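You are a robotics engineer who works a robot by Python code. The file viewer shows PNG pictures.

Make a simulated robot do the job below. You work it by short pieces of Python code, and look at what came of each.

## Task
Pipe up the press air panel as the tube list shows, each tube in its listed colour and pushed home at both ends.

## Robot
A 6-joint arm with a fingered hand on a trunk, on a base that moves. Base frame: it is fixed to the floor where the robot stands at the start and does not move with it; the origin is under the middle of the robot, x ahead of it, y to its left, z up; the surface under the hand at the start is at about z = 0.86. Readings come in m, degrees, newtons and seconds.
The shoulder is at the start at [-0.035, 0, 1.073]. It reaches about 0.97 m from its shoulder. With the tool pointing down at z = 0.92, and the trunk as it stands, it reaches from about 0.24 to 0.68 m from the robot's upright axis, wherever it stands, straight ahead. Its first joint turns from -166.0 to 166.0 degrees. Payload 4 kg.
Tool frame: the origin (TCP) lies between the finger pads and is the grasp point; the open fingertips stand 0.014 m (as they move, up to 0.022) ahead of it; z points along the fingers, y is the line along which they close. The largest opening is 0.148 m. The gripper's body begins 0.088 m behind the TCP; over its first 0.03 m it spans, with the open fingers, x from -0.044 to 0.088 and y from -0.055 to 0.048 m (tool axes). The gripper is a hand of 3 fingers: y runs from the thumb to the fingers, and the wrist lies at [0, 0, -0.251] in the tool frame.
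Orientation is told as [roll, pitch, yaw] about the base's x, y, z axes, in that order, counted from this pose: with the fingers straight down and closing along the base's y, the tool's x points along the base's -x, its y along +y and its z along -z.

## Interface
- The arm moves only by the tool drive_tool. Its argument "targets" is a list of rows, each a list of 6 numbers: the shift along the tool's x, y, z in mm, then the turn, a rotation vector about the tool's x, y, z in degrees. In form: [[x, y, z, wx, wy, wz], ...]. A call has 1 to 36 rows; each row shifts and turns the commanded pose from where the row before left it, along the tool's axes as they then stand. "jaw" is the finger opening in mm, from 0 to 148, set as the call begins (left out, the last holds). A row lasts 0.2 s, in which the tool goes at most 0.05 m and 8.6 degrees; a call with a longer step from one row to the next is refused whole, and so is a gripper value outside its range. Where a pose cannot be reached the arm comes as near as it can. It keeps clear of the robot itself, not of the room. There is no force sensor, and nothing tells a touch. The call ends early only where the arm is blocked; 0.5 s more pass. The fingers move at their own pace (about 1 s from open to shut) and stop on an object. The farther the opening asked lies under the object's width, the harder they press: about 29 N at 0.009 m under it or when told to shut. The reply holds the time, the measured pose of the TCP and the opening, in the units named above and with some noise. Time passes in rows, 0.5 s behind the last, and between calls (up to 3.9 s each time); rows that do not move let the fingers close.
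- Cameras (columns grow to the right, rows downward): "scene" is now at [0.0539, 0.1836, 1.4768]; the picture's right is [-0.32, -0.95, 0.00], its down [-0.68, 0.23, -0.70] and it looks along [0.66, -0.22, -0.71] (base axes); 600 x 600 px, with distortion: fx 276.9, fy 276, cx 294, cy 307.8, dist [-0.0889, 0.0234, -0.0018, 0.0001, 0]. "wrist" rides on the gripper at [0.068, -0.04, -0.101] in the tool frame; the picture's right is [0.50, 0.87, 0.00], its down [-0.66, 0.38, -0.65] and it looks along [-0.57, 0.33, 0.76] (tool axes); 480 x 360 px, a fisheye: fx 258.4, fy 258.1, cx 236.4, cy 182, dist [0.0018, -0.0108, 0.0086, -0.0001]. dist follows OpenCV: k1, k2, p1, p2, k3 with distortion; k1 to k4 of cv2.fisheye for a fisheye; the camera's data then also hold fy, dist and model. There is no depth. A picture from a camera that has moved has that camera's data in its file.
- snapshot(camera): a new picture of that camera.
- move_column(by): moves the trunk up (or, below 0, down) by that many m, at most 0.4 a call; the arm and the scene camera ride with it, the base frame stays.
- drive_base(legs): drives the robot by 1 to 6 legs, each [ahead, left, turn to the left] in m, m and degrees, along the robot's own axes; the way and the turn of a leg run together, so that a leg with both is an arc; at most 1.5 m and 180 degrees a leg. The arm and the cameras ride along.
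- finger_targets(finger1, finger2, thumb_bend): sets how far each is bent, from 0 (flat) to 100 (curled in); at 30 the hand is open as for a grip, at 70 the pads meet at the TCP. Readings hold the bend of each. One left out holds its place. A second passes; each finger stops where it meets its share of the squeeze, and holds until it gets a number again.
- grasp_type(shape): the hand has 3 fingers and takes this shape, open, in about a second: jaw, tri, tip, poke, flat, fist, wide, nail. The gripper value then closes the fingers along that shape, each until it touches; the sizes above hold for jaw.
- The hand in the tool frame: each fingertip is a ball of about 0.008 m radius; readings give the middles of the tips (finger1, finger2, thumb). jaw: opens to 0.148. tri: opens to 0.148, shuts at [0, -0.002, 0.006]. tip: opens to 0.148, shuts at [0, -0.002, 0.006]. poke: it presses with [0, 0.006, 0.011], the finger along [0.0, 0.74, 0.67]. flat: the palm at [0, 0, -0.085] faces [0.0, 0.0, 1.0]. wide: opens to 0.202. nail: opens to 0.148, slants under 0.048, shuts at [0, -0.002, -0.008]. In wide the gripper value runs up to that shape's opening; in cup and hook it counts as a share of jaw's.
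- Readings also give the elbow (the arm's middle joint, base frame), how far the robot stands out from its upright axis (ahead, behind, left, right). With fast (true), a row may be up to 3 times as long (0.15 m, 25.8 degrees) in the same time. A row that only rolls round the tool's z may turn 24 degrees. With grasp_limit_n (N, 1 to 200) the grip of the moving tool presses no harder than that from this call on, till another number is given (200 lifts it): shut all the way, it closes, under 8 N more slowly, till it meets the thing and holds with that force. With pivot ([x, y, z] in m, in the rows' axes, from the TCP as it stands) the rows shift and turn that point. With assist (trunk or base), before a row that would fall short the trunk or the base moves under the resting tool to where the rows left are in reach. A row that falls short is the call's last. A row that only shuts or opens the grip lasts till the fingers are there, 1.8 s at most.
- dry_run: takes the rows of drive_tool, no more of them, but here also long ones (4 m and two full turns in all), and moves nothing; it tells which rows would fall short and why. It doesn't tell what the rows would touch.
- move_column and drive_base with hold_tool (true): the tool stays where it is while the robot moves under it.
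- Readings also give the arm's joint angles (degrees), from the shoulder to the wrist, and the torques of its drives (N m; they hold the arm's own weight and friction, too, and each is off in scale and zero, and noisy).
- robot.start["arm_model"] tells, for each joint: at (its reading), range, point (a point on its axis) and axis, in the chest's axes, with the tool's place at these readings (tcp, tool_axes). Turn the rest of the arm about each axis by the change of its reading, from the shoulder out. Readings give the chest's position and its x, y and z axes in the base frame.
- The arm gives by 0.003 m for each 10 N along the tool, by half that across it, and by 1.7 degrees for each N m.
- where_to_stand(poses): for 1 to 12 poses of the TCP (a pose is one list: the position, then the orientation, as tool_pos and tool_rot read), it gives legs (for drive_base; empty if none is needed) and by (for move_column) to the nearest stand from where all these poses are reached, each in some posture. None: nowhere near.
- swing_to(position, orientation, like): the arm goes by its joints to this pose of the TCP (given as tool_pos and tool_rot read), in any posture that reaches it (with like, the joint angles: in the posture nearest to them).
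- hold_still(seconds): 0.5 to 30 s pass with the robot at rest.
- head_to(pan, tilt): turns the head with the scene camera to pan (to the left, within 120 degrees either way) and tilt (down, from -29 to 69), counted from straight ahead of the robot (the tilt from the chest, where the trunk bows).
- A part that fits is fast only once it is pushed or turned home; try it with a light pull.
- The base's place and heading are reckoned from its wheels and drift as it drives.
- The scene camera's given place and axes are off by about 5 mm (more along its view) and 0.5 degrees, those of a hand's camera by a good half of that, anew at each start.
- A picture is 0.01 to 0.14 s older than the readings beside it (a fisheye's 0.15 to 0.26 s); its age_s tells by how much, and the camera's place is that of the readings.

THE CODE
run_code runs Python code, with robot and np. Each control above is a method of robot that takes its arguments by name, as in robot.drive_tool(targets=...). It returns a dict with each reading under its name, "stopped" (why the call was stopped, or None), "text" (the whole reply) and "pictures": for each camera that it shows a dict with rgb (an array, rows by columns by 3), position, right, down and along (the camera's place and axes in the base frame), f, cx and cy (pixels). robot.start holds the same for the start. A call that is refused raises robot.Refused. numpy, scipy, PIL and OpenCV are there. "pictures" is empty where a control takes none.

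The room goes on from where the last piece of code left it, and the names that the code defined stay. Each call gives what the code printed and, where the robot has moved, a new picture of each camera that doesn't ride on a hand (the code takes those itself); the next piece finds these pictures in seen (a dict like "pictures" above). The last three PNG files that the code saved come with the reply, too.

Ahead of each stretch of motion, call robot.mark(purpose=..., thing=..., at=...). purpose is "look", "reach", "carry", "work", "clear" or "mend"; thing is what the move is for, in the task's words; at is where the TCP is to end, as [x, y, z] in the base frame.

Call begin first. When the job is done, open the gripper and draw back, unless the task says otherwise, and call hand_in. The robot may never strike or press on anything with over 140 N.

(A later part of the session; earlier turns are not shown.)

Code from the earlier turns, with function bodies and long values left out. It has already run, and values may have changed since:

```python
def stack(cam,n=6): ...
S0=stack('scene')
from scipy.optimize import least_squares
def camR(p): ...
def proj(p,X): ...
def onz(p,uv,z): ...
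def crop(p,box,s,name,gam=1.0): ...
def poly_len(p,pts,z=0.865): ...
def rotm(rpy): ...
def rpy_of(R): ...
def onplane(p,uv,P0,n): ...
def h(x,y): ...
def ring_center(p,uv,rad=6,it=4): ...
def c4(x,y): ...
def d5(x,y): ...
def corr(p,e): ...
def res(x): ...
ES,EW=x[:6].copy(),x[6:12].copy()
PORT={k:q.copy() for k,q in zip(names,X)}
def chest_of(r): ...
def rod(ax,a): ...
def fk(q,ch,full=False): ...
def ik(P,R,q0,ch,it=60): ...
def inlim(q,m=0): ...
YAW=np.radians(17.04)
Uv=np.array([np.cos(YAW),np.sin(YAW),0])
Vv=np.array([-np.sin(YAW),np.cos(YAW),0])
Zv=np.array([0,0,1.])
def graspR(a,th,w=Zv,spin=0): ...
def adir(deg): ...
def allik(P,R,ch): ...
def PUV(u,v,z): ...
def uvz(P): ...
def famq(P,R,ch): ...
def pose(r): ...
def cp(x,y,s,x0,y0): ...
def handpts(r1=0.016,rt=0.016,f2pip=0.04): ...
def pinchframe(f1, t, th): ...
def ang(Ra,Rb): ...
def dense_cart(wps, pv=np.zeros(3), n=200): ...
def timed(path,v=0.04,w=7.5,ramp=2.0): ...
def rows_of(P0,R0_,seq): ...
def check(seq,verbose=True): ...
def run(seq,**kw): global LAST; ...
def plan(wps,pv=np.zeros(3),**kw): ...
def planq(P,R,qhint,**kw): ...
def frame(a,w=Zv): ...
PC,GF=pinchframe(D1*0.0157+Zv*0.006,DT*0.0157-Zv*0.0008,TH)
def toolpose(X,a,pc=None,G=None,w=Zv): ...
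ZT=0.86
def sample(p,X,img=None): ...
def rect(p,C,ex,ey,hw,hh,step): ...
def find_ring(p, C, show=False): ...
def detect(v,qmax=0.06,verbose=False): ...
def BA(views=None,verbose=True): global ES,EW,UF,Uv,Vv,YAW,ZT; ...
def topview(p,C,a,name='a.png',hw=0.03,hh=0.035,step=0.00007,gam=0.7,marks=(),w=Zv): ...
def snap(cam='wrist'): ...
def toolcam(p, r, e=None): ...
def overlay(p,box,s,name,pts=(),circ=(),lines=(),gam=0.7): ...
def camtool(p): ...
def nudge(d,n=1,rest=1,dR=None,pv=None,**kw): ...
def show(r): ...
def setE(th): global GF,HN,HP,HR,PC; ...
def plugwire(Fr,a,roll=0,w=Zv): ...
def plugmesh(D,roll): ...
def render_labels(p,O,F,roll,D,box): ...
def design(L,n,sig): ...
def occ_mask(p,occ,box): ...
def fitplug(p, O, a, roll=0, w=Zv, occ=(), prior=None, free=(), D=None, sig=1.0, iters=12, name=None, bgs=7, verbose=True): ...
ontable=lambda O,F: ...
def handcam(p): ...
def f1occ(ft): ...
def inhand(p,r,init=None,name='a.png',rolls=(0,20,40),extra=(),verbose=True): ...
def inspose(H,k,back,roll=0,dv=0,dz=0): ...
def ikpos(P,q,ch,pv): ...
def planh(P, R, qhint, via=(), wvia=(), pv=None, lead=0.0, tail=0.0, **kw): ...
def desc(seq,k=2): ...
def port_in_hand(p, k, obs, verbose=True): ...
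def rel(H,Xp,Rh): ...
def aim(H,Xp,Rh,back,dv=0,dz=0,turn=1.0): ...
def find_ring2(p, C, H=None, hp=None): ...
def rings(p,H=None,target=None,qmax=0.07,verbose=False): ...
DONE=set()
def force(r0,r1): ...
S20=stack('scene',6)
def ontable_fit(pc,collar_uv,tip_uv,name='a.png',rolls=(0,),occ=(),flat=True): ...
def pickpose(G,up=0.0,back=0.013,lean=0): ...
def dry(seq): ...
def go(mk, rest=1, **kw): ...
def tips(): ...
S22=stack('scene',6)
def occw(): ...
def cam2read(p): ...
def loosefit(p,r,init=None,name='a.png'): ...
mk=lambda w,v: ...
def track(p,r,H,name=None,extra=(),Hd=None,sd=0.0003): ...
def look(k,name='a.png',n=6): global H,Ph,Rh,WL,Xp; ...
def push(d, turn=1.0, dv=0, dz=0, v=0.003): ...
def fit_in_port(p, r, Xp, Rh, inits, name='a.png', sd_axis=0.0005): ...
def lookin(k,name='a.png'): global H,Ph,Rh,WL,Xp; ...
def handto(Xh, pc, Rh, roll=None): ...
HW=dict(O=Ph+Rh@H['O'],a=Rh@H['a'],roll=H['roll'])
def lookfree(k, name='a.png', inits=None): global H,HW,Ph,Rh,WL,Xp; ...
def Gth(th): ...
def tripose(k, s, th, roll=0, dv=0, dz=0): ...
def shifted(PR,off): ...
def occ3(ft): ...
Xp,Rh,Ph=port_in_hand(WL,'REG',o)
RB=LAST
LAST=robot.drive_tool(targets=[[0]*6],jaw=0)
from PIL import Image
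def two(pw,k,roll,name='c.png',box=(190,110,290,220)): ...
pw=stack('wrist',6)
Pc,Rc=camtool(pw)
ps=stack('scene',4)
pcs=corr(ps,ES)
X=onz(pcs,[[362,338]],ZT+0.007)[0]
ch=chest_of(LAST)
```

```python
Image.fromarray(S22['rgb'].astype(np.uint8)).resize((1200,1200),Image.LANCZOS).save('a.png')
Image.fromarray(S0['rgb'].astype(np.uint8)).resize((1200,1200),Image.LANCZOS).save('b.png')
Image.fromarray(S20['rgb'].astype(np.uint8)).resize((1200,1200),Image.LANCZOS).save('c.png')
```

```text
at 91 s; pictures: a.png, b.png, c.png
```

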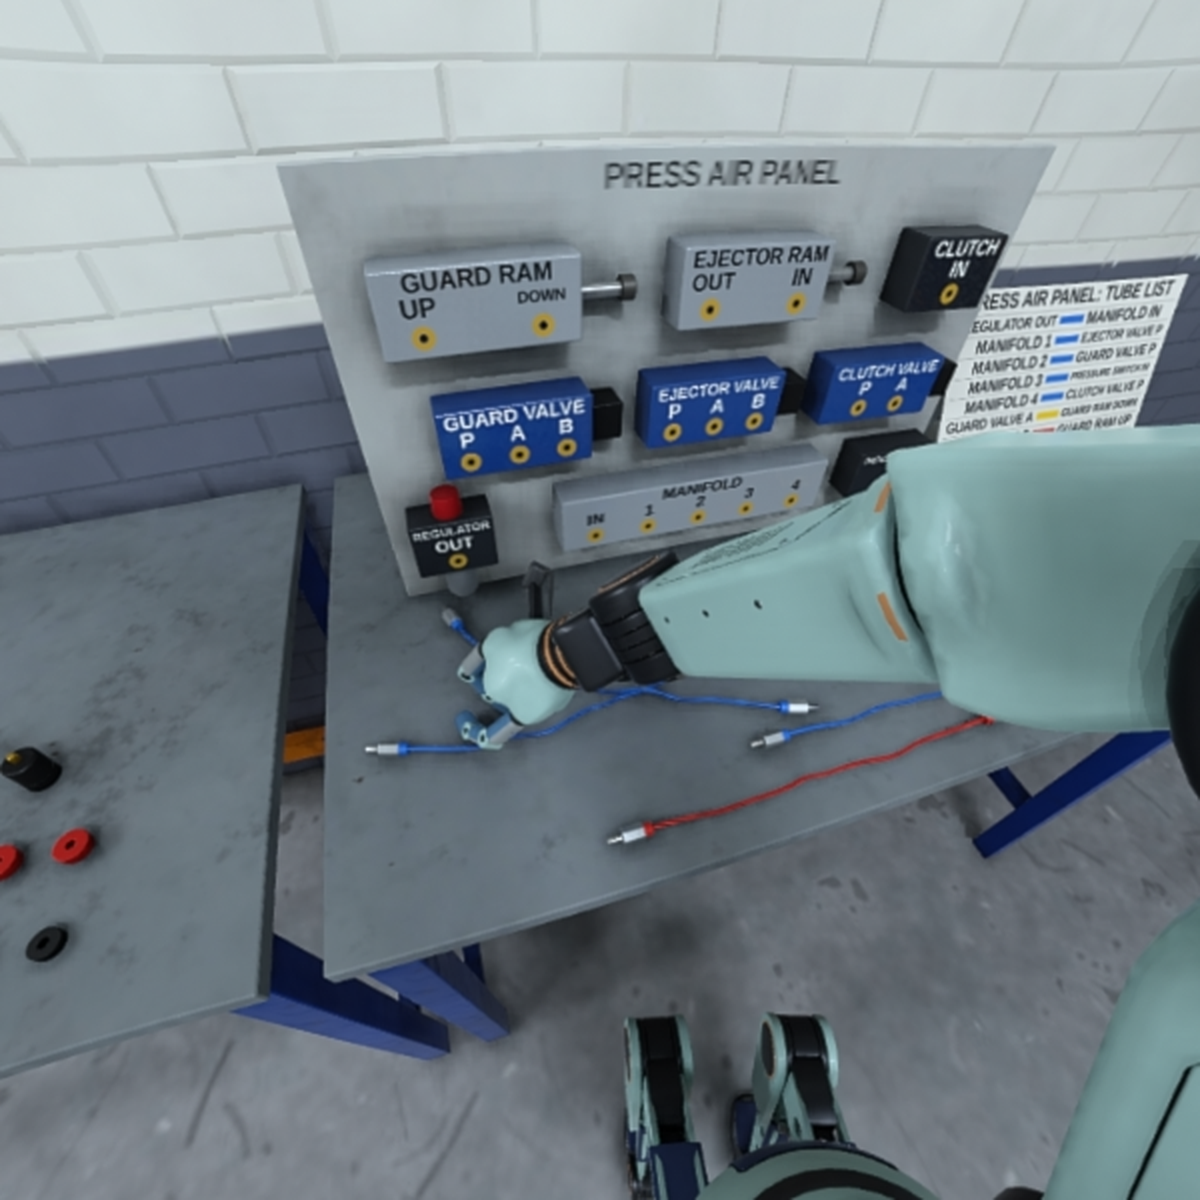

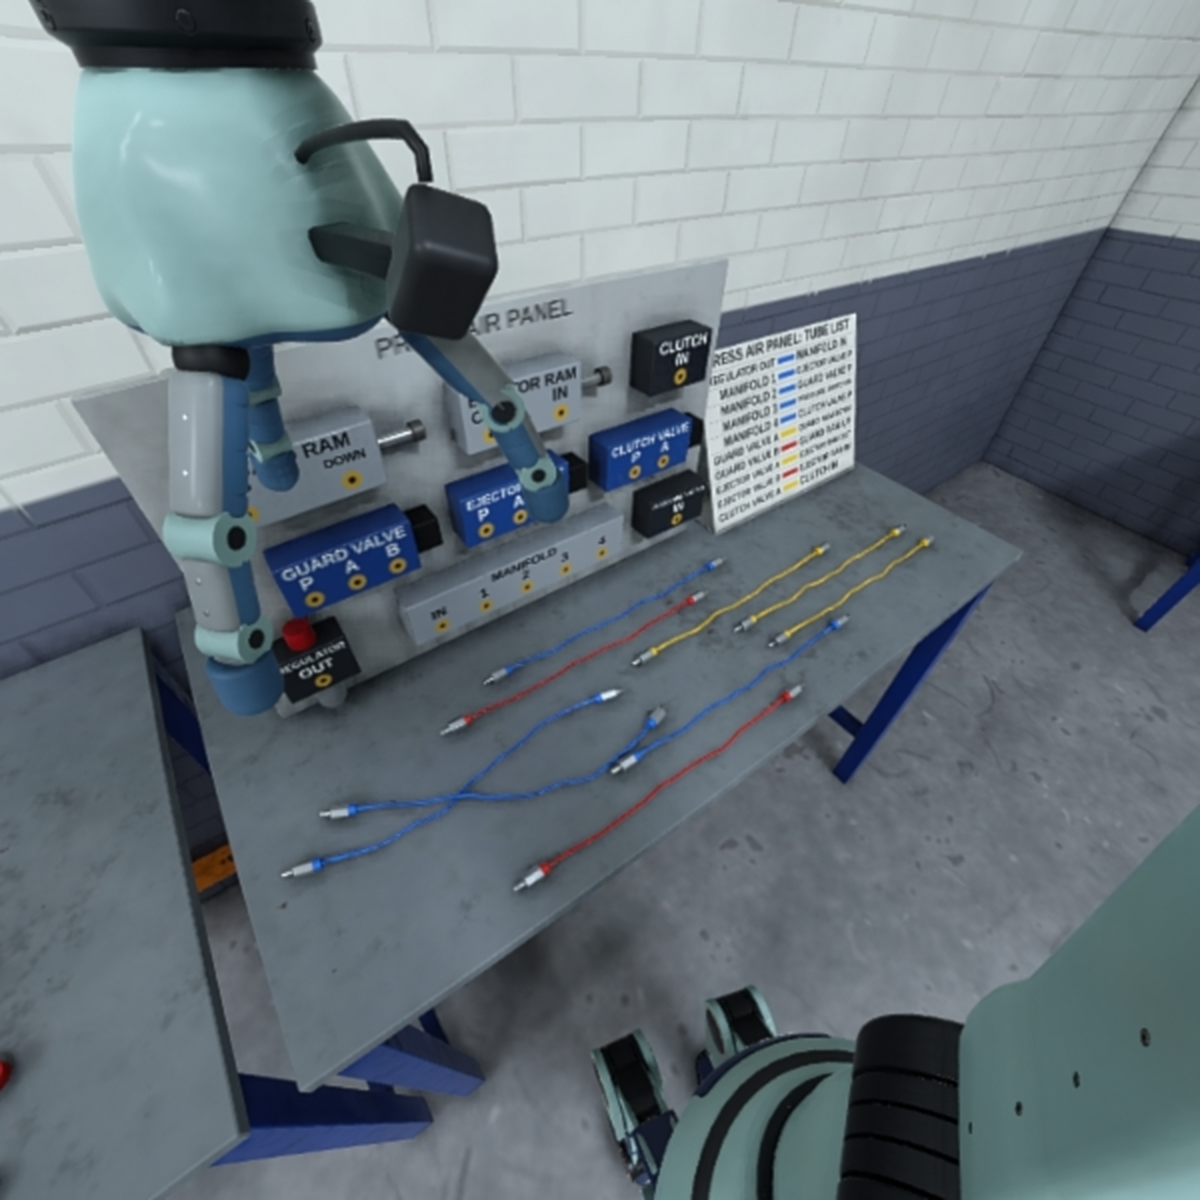

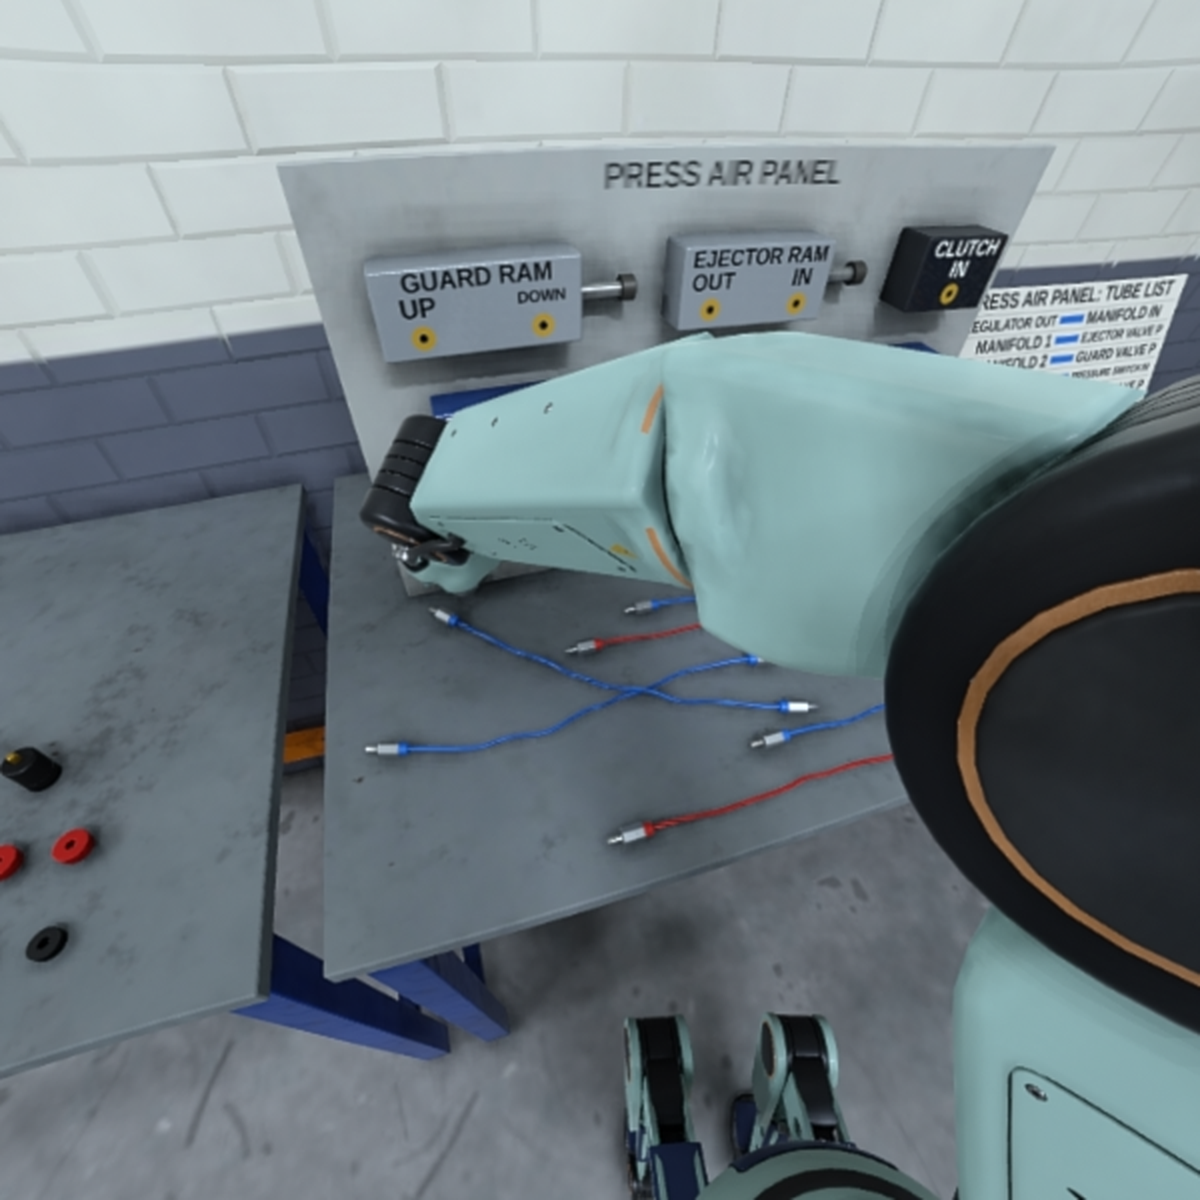

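```python
ch=chest_of(LAST); a_=adir(np.degrees(YAW)-90); P,R=toolpose(X+Zv*0.065+Vv*0.02,a_)
P0,R0_=pose(LAST); c0=P0+R0_@PC
robot.mark(purpose='clear',thing='blue plug in REGULATOR OUT',at=(P0-Uv*0.03+Zv*0.03).tolist())
# let go first (the arm springs back by itself)
run([(P0,R0_)]*2,jaw=30); show(LAST)
P0,R0_=pose(LAST); c0=P0+R0_@PC; print(uvz(c0), force(RB,LAST))
pw=stack('wrist',6); two(pw,'REG',HW['roll'])
mk=lambda w,v: planh(P,R,np.array([-32,11,103,129,-78,127.]),via=[c0-Uv*0.018+Zv*0.012,c0-Uv*0.06+Zv*0.04-Vv*0.01,c0-Uv*0.13-Vv*0.1+Zv*0.04],lead=0.15,w=w,v=v)
seq=mk(7.5,0.04); check(seq); desc(seq); print(dry(seq))
```

```text
t 92.5 err mm [-5.  -1.3 -0.9] deg 0.3 q [-42.5, 16.1, 0.0, 118.3, 38.8, -44.8, 149.7]
92.5 jaw [62.0, 62.0, 62.0] [[0.0206, 0.0108, 0.0059], [-0.0197, 0.0119, 0.0057], [-0.0001, -0.0208, 0.0046]] 0.0299
[0.603  0.1821 0.9352] [-1.7  0.2  2.9]
rows 16 ok True ikerr 0.0 qend [-34.  12. 102. 129. -79. 128.] min [-54.   2. 102.  39. -79. 128.] max [-34.  16. 128. 129. -45. 150.] step [ 4.  4.  3. 11.  4.  3.] zmin 0.9238 umax 0.6025
[0.595 0.183 0.941] az 0 el 27 roll 0
[0.547 0.174 0.975] az -9 el 27 roll 5
[0.504 0.136 0.975] az -23 el 23 roll 7
[0.475 0.089 0.975] az -37 el 19 roll 8
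[0.463 0.05  0.972] az -51 el 14 roll 8
[0.454 0.015 0.961] az -64 el 9 roll 6
[ 0.445 -0.018  0.948] az -77 el 4 roll 3
[ 0.439 -0.046  0.935] az -88 el 1 roll 0
[ 0.439 -0.05   0.933] az -90 el 0 roll 0
True
at 93 s; pictures: scene, c.png
```

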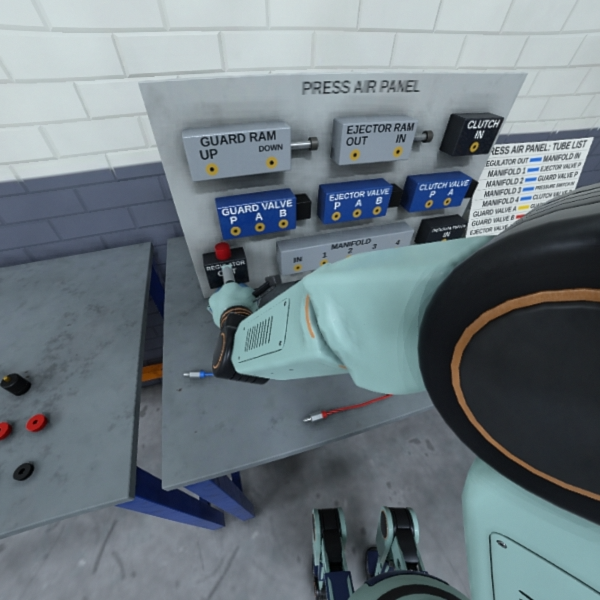

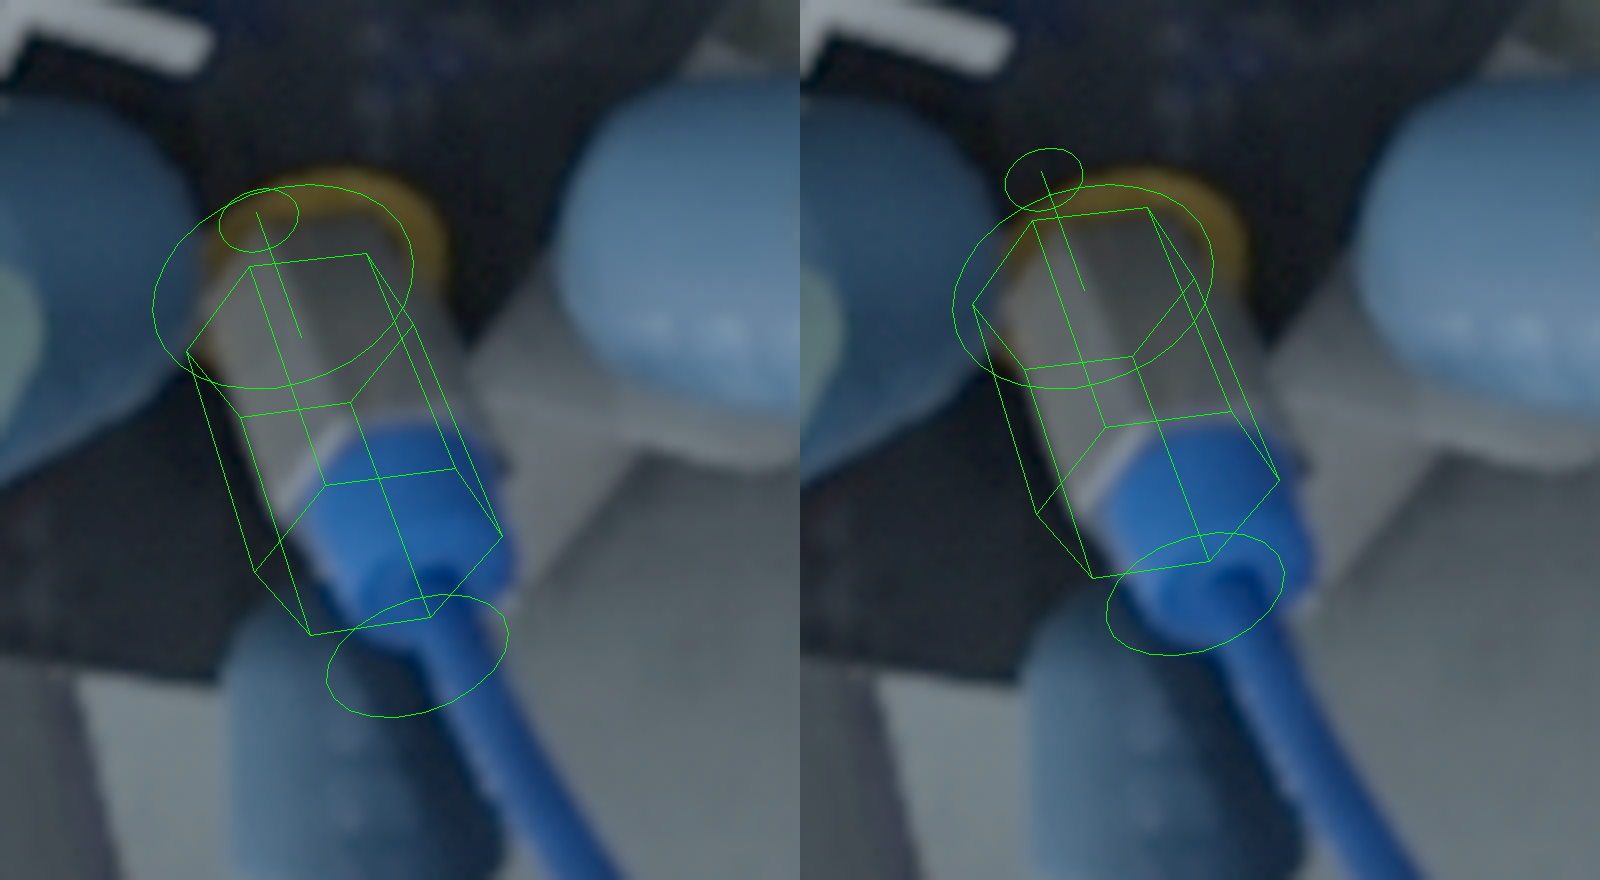

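```python
pw=stack('wrist',16); pcw=corr(pw,EW)
crop(pw,(200,120,270,200),12,'a.png',0.5)
DONE.discard('REG'); HW=dict(O=PORT['REG']-Uv*0.001,a=Uv.copy(),roll=HW['roll'])
e=lookfree('REG','b.png'); DONE.add('REG')
```

```text
REG [-3.5 -4.6] q 0.029 r 7.07 False
pinch in plug frame [-26.1  -8.7  -3.8] in-hand yaw,pitch [-15.1  -4.8] roll 10 rms 5.0
tip-port uvz mm [17.6 -5.3  7.1] yaw,pitch [-14.9  21. ]
at 93 s; pictures: a.png, b.png
```

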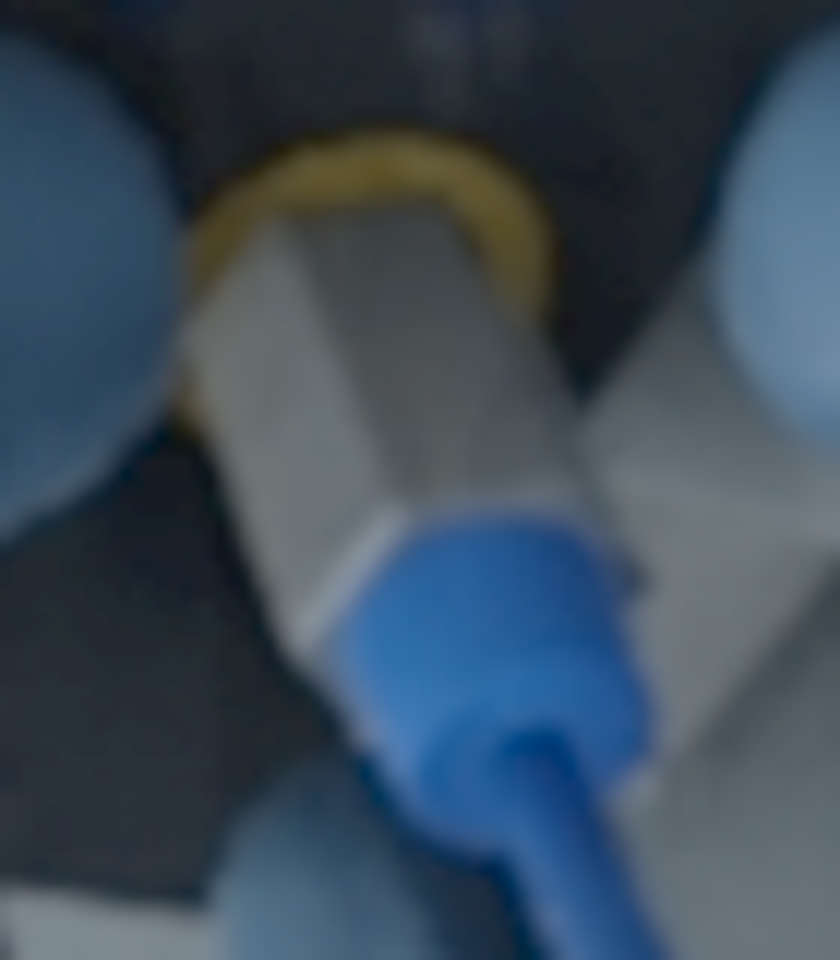

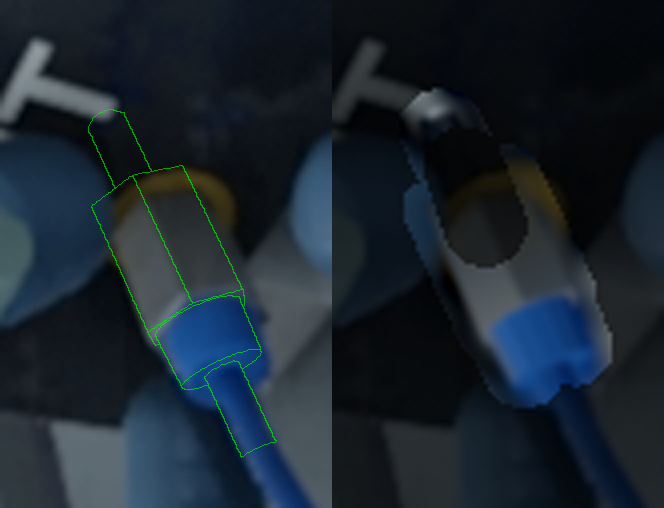

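```python
def gapfit(p,k,ringpts,front,rear,roll0):
    pc=corr(p,EW)
    def corner(C,x,s,j):
        a_=Uv+Vv*np.tan(x[3])+Zv*np.tan(x[4]); F=frame(a_); t=x[5]+j*np.pi/3
        return C-F[:,0]*(x[2]+s)+0.008*(np.cos(t)*F[:,1]+np.sin(t)*F[:,2])
    def res(x):
        C=PORT[k]+Vv*x[0]+Zv*x[1]; Q=onplane(pc,ringpts,C,Uv); r=list((np.linalg.norm(Q-C,axis=1)-0.0095)/0.0002)
        for pts,s in ((front,0.0),(rear,0.019)):
            for uv in pts:
                d=[proj(pc,corner(C,x,s,j))[0]-uv for j in range(6)]; r+=list(min(d,key=np.linalg.norm)/0.5)
        return np.r_[r,x[3]/0.05,x[4]/0.05]
    C0=onplane(pc,ringpts,PORT[k],Uv)
    s=least_squares(res,np.r_[-0.002,-0.002,0.001,0,0,np.radians(roll0)],x_scale=[1e-3]*3+[0.02]*3)
    print('ring off',(s.x[:2]*1000).round(1),'gap mm',round(s.x[2]*1000,1),'yaw,pitch,roll',np.degrees(s.x[3:]).round(1),'res',s.fun.round(1))
c_=lambda L:np.array([cp(x,y,12,200,120) for x,y in L])
gapfit(pw,'REG',c_([(200,232),(260,165),(330,135),(390,127),(460,145),(525,195),(556,265),(548,320)]),c_([(277,212),(440,200),(190,330)]),c_([(392,497),(290,655),(583,472)]),10)
```

```text
ring off [-2.1 -1.7] gap mm 1.4 yaw,pitch,roll [-0.8  0.6  0.1] res [-1.7  1.6  1.8  1.5 -1.  -2.   1.1  3.5  0.7  0.2  2.1 -2.4  1.5  1.7 -0.5  1.8  0.9 -2.9 -1.1  0.4 -0.3  0.2]
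at 93 s; pictures: none, as the robot has not moved
```

```python
robot.mark(purpose='reach',thing='free plug of the first blue tube',at=P.tolist())
go(mk,rest=0)
LAST=robot.finger_targets(finger1=60,finger2=60,thumb_bend=100); show(LAST)
ps=stack('scene',4); pw=stack('wrist',6)
def big(p,name,s=3,gam=0.7):
    a=(255*(np.clip(p['rgb'],0,255)/255.)**gam).astype(np.uint8); I=Image.fromarray(a); I.resize((I.width*s,I.height*s),Image.LANCZOS).save(name)
big(ps,'s.png',2,1.0); big(pw,'w.png')
```

```text
rows 16 ok True ikerr 0.0 qend [-34.  12. 102. 129. -79. 128.] min [-54.   2. 102.  39. -79. 128.] max [-34.  16. 128. 129. -45. 150.] step [ 4.  4.  3. 11.  4.  3.] zmin 0.9238 umax 0.6025
t 96.2 err mm [1.8 0.  1. ] deg 0.15 q [-33.7, 12.4, 0.0, 101.7, 129.3, -79.2, 128.1]
97.5 fingers [60.0, 60.0, 100.0] [[0.023, 0.0133, 0.0057], [-0.023, 0.0124, 0.0059], [-0.0001, 0.0275, -0.0385]] 0.0368
at 97 s; pictures: scene, s.png, w.png
```

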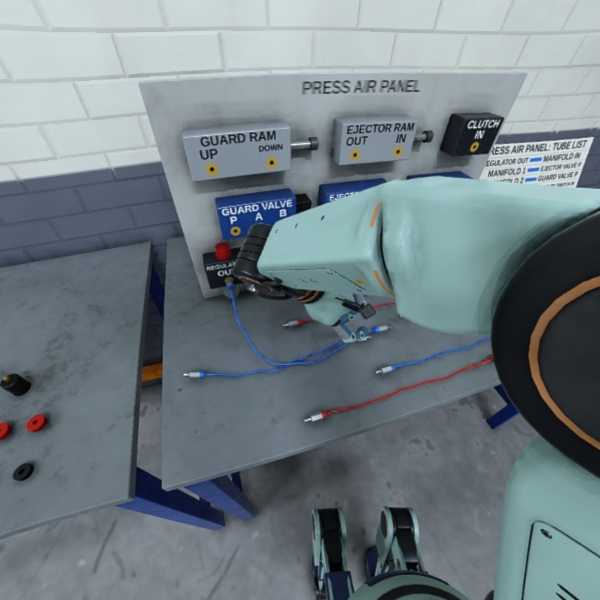

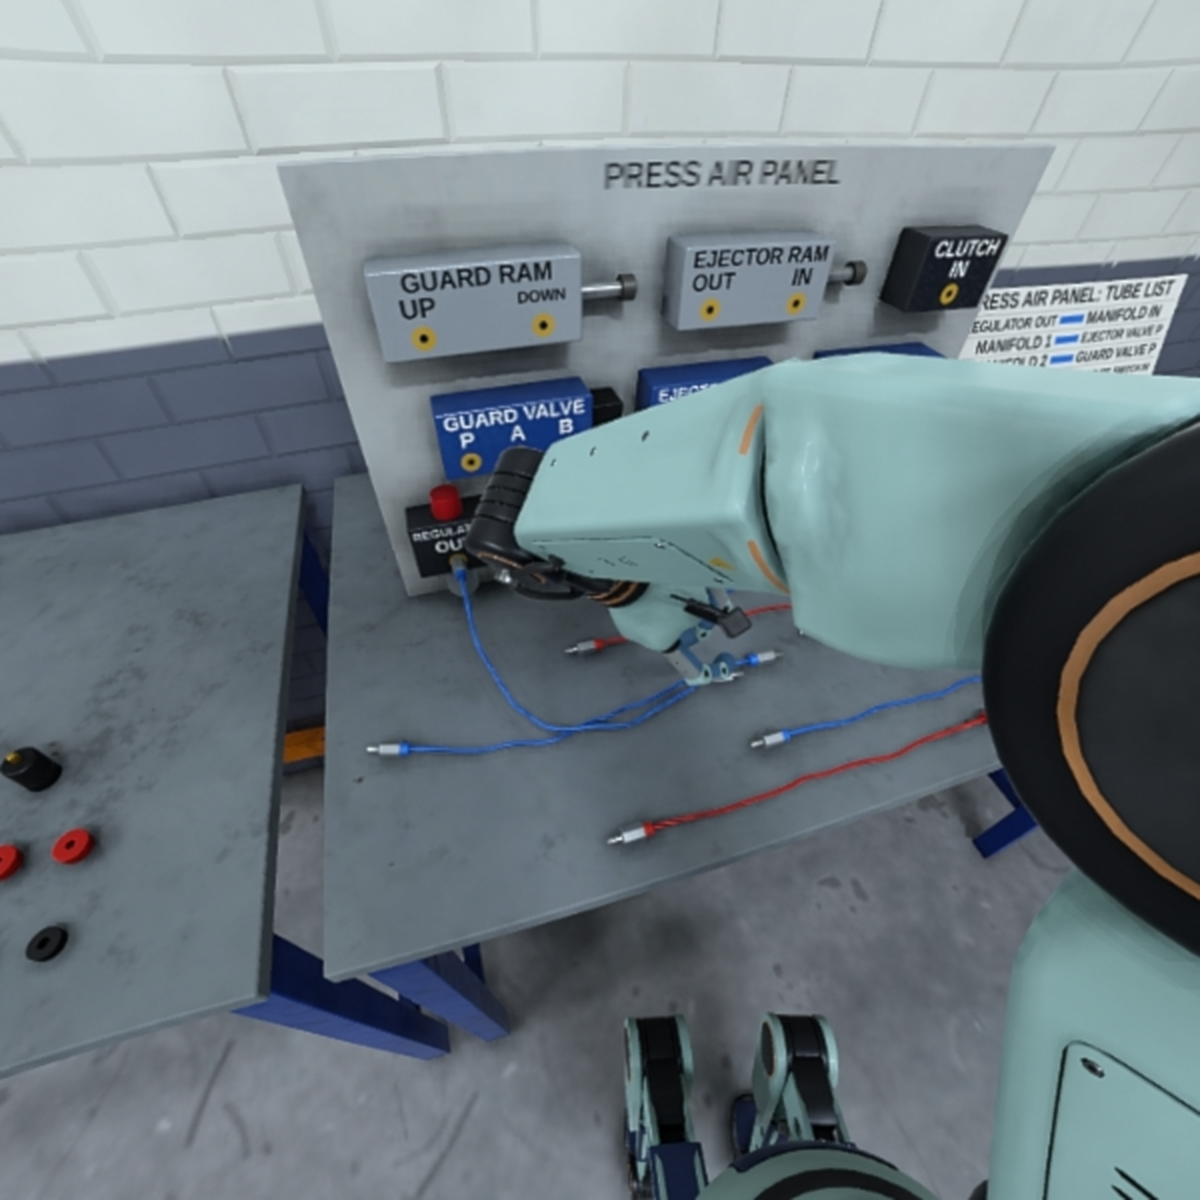

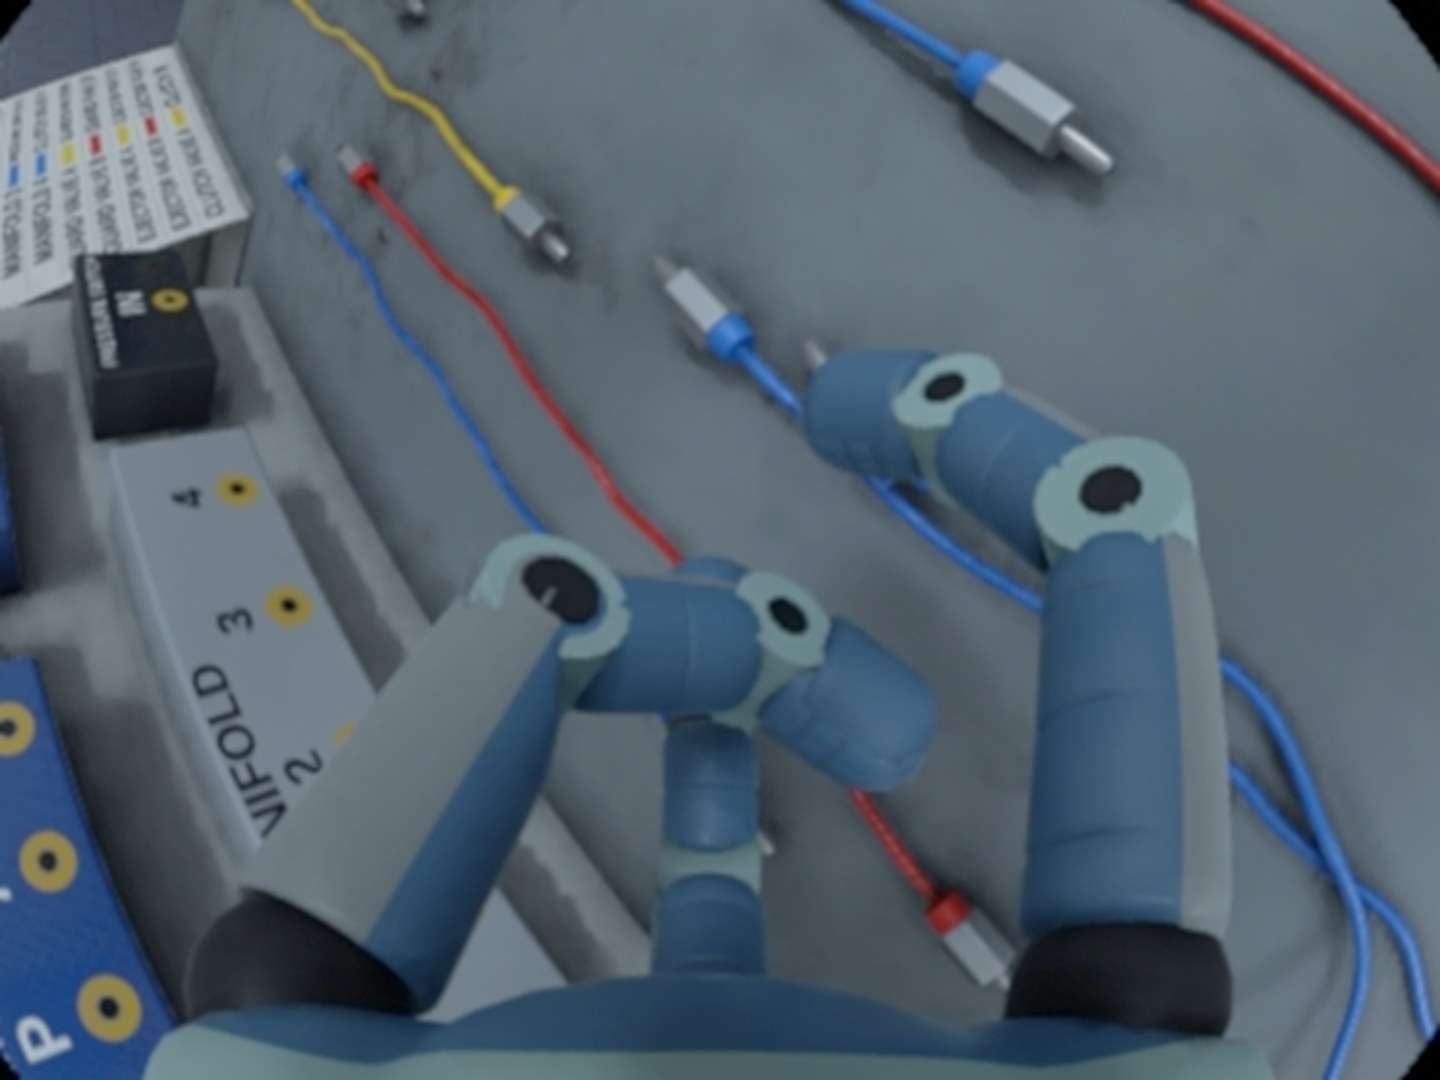

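```python
pcw=corr(pw,EW); pcs=corr(ps,ES)
crop(pw,(230,90,350,200),8,'a.png',0.6); crop(ps,(325,315,400,360),12,'b.png',0.8)
w3=lambda L:np.array([cp(x,y,3,0,0) for x,y in L])
print('tube',uvz(onz(pcw,w3([(745,352),(800,412),(880,492),(950,550),(1040,605)]),ZT+0.0025)))
print('plug',uvz(onz(pcw,w3([(812,343),(897,484)]),ZT+0.007)))
print('b_under R',uvz(onz(pcw,w3([(657,260),(740,345)]),ZT+0.007)))
print('y1 L',uvz(onz(pcw,w3([(565,255),(500,195)]),ZT+0.007)))
print('b_right L',uvz(onz(pcw,w3([(1108,165),(965,68)]),ZT+0.007)))
print('r_back L',uvz(onz(pcw,w3([(990,975),(940,903)]),ZT+0.007)))
print(rings(pw,verbose=True).keys())
```

```text
tube [[ 0.4528 -0.1081  0.8637]
 [ 0.4537 -0.0833  0.8637]
 [ 0.4528 -0.0515  0.8637]
 [ 0.4492 -0.0277  0.8637]
 [ 0.4409 -0.0019  0.8637]]
plug [[ 0.4351 -0.0905  0.8682]
 [ 0.4457 -0.0485  0.8682]]
b_under R [[ 0.4495 -0.149   0.8682]
 [ 0.4504 -0.1082  0.8682]]
y1 L [[ 0.4716 -0.1853  0.8682]
 [ 0.4736 -0.232   0.8682]]
b_right L [[ 0.3523 -0.0585  0.8682]
 [ 0.3532 -0.1013  0.8682]]
r_back L [[0.5257 0.0778 0.8682]
 [0.5224 0.0483 0.8682]]
  M3 [-0.4  1.6] q 0.015 r 9.41 True
  M4 [-0.4  1.6] q 0.018 r 9.38 True
  PS [-0.2  1.4] q 0.015 r 10.05 True
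  EP [0.1 2.4] q 0.026 r 9.8 True
  EA [0.1 2.3] q 0.026 r 9.73 True
dict_keys(['M3', 'M4', 'PS', 'EP', 'EA'])
at 97 s; pictures: a.png, b.png
```

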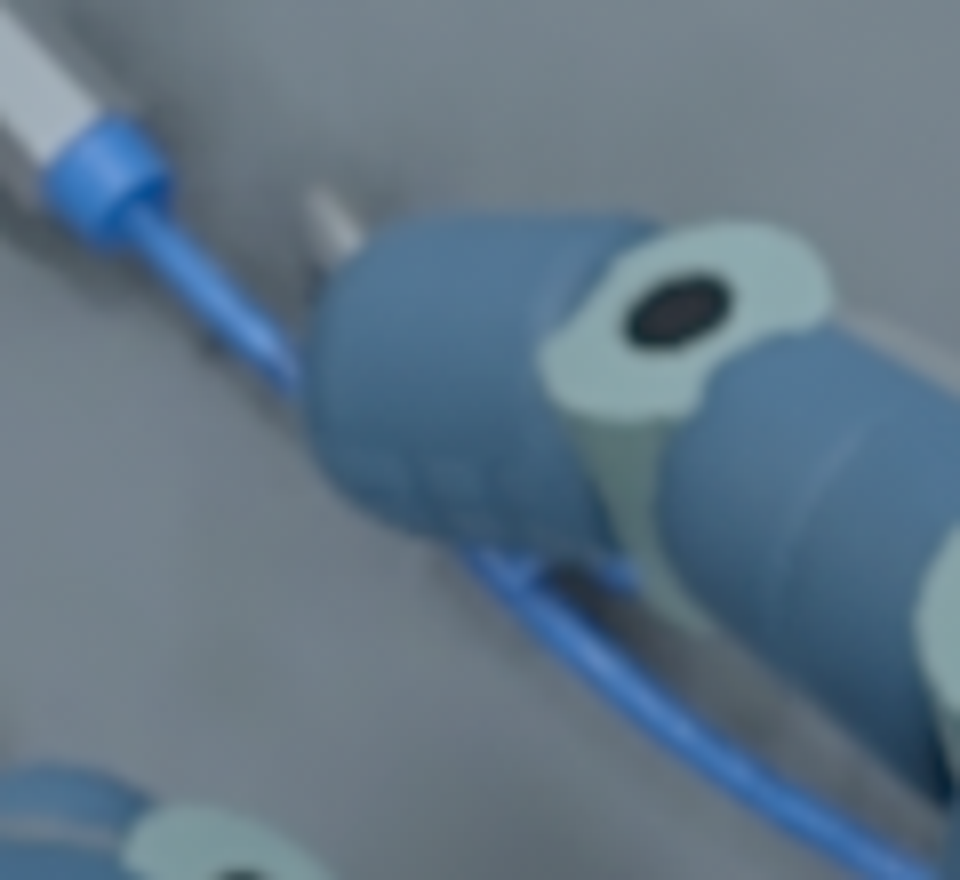

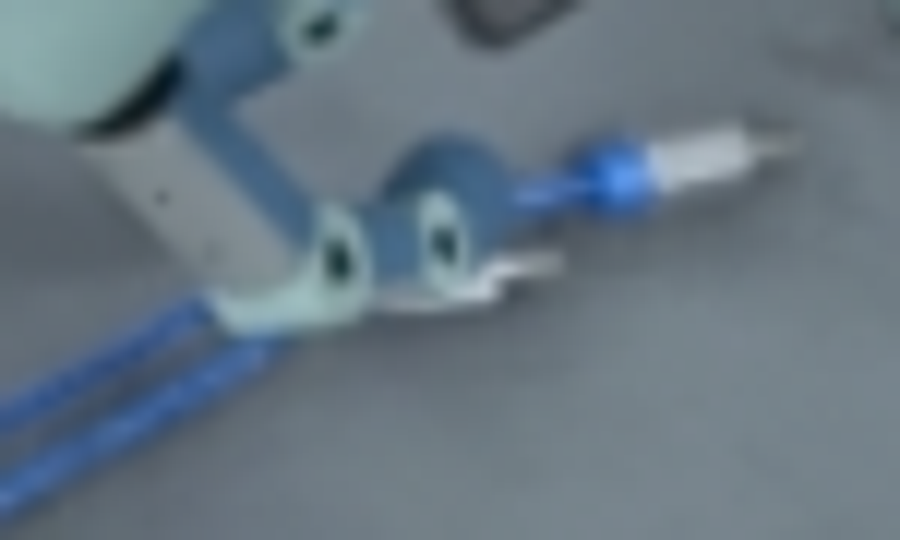

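```python
def truecam(p,obs=None,verbose=True):
    global Ph,Rh
    pc=corr(p,EW); obs=rings(p) if obs is None else obs; ks=list(obs); q=pc
    if ks:
        def res(d):
            q=corr(pc,d); return np.r_[((proj(q,[PORT[j] for j in ks])-np.array([obs[j] for j in ks]))/0.25).ravel(),d[:3]/0.0012,d[3:]/0.003]
        s=least_squares(res,np.zeros(6),x_scale=1e-3,loss='soft_l1'); q=corr(pc,s.x)
    hq=handcam(p); Rh=camR(q).T@camR(hq); Ph=q['position']-Rh@hq['position']
    P0,R0_=pose(LAST)
    if verbose: print('rings',ks,'true-read uvz mm',(uvz(Ph-P0)*1000).round(1),'deg',round(ang(Rh,R0_),2))
    return q
def toread(PR):
    P0,R0_=pose(LAST); M=R0_@Rh.T; return P0+M@(PR[0]-Ph),M@PR[1]
q=truecam(pw)
A=onz(q,[cp(312,190,8,230,90),cp(600,565,8,230,90)],ZT+0.007); print(uvz(A),np.linalg.norm(A[0]-A[1]))
a_=(A[0]-A[1]); a_/=np.linalg.norm(a_); print(np.degrees(np.arctan2(a_@Vv,a_@Uv)))
G=dict(O=A[0]-a_*0.014,a=a_,roll=0)
LAST=robot.finger_targets(finger1=62,finger2=62) if False else LAST
T=toread(pickpose(G,up=0.016))
robot.mark(purpose='reach',thing='free plug of the first blue tube',at=T[0].tolist())
go(lambda w,v: plan([T],PC,w=w,v=v*0.6),rest=2); RB=LAST
pw=stack('wrist',6); big(pw,'w.png'); q=truecam(pw)
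```

```text
rings ['M3', 'M4', 'PS', 'EP', 'EA'] true-read uvz mm [ 1.2 -1.  -1.3] deg 0.3
[[ 0.4359 -0.0916  0.8682]
 [ 0.4419 -0.0455  0.8682]] 0.04651250427179775
-97.43265530021287
rows 5 ok True ikerr 0.0 qend [-30.  18. 101. 131. -77. 134.] min [-34.  12. 101. 129. -79. 128.] max [-30.  18. 102. 131. -77. 134.] step [1. 2. 0. 1. 1. 2.] zmin 0.878 umax 0.5145
t 99.0 err mm [ 0.5 -0.2 -0.8] deg 0.4 q [-30.4, 17.9, 0.0, 100.9, 131.5, -77.8, 134.1]
rings ['M3', 'M4', 'PS'] true-read uvz mm [-2.4  0.  -0.1] deg 0.11
at 99 s; pictures: scene, w.png
```

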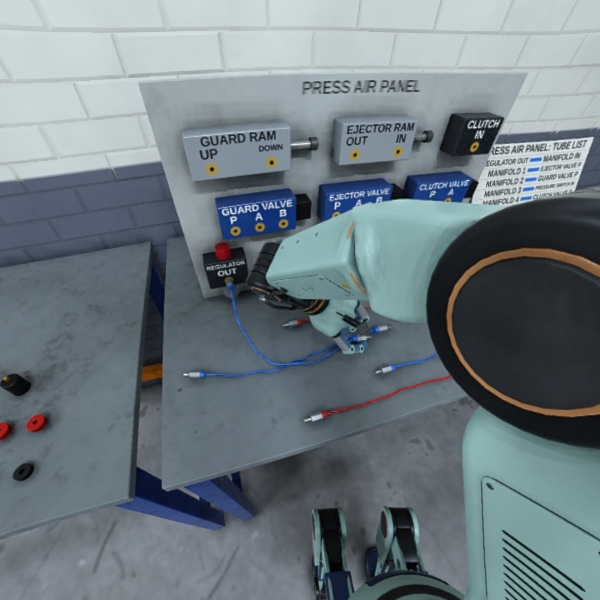

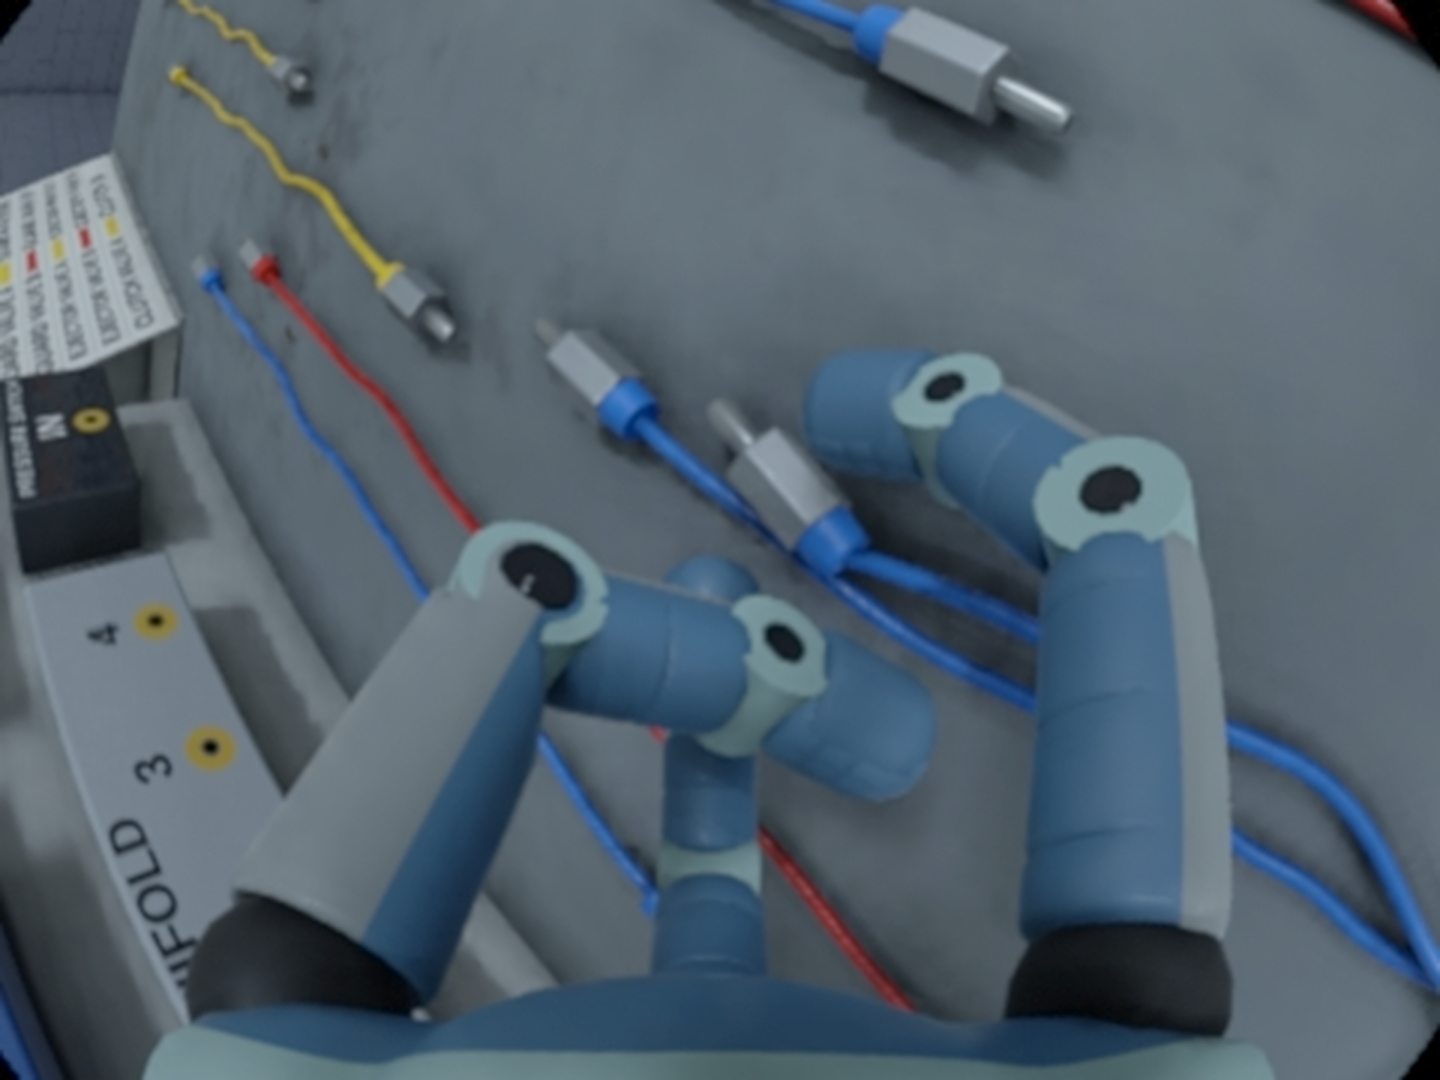

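```python
def occt(): return [(Ph+Rh@X,r_) for X,r_ in f1occ(LAST['fingertips'])]
G=ontable_fit(q,cp(848,553,3,0,0),cp(717,405,3,0,0),occ=occt(),rolls=(0,))
Tb=onz(q,w3([(690,465),(745,512),(790,548),(850,595),(930,652)]),ZT+0.0025)
F=frame(G['a']); print(((Tb-G['O'])@F*1000).round(1))
print('tips in plug frame',((Ph+np.array(LAST['fingertips'])@Rh.T-G['O'])@F*1000).round(1))
```

```text
len 0.0416 O uvz [ 0.437  -0.0765  0.868 ] az -99.4 init az -98.4 roll -14 rms 6.1
[[ 12.9  17.5  -4.4]
 [ -4.3  14.2  -4.3]
 [-17.1  11.2  -4.2]
 [-33.1   7.2  -4.1]
 [-52.3   1.3  -4. ]]
tips in plug frame [[-15.2 -25.8  15.2]
 [-16.   20.2  15.5]
 [-57.1  -4.   36.7]]
at 99 s; pictures: a.png
```

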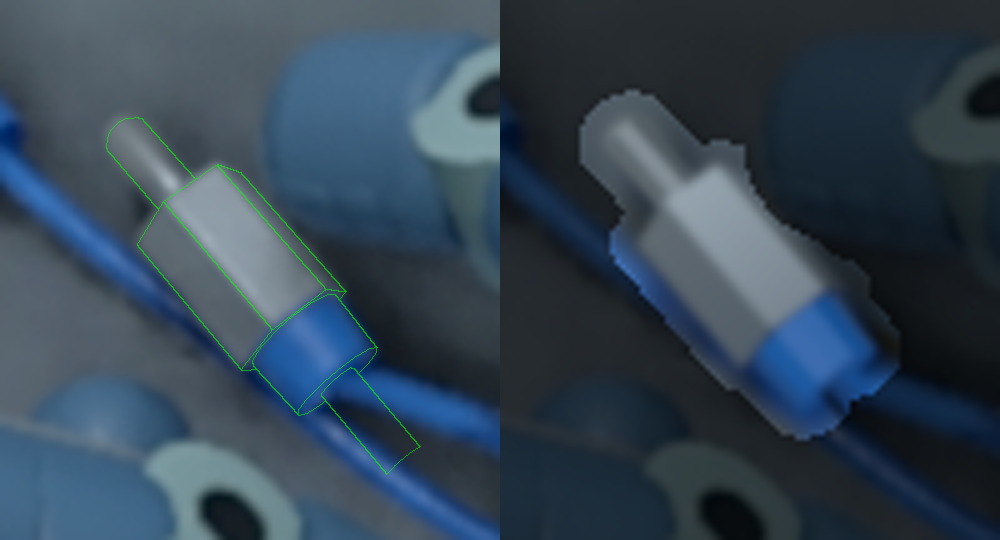

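```python
LAST=robot.finger_targets(finger1=63,finger2=63); show(LAST)
ft=np.array(LAST['fingertips']); mid=(ft[0]+ft[1])/2; mid[0]=0
pw=stack('wrist',4); q=truecam(pw)
F=frame(G['a'])
def at(f,l,h,F=F,O=G['O']):
    X=O+F[:,0]*f+F[:,1]*l; X[2]=ZT+h; return toread(toolpose(X,F[:,0],pc=mid))
seq=[at(-0.014,-0.001,0.017),at(-0.014,-0.003,0.0138),at(-0.014,-0.012,0.0135),at(-0.014,-0.021,0.012),at(-0.014,-0.022,0.009)]
run(seq+[seq[-1]]*2); print(force(RB,LAST)); show(LAST)
pw=stack('wrist',6); big(pw,'w.png'); q=truecam(pw)
```

```text
99.9 fingers [63.0, 63.0, 100.0] [[0.0174, 0.01, 0.0063], [-0.0176, 0.0099, 0.006], [-0.0001, 0.0275, -0.0385]] 0.0358
rings ['M3', 'M4', 'PS'] true-read uvz mm [-2.4 -0.  -0.2] deg 0.12
t 101.4 err mm [-1.4  0.2 -1. ] deg 0.51 q [-31.3, 17.8, 0.0, 104.6, 131.5, -77.0, 138.7]
[-0.5 -0.3 -0.3]
101.4 fingers [63.0, 63.0, 100.0] [[0.0174, 0.01, 0.0063], [-0.0176, 0.0099, 0.006], [-0.0001, 0.0275, -0.0385]] 0.0358
rings ['M3', 'M4', 'PS'] true-read uvz mm [0.1 0.2 0.4] deg 0.37
at 101 s; pictures: scene, w.png
```

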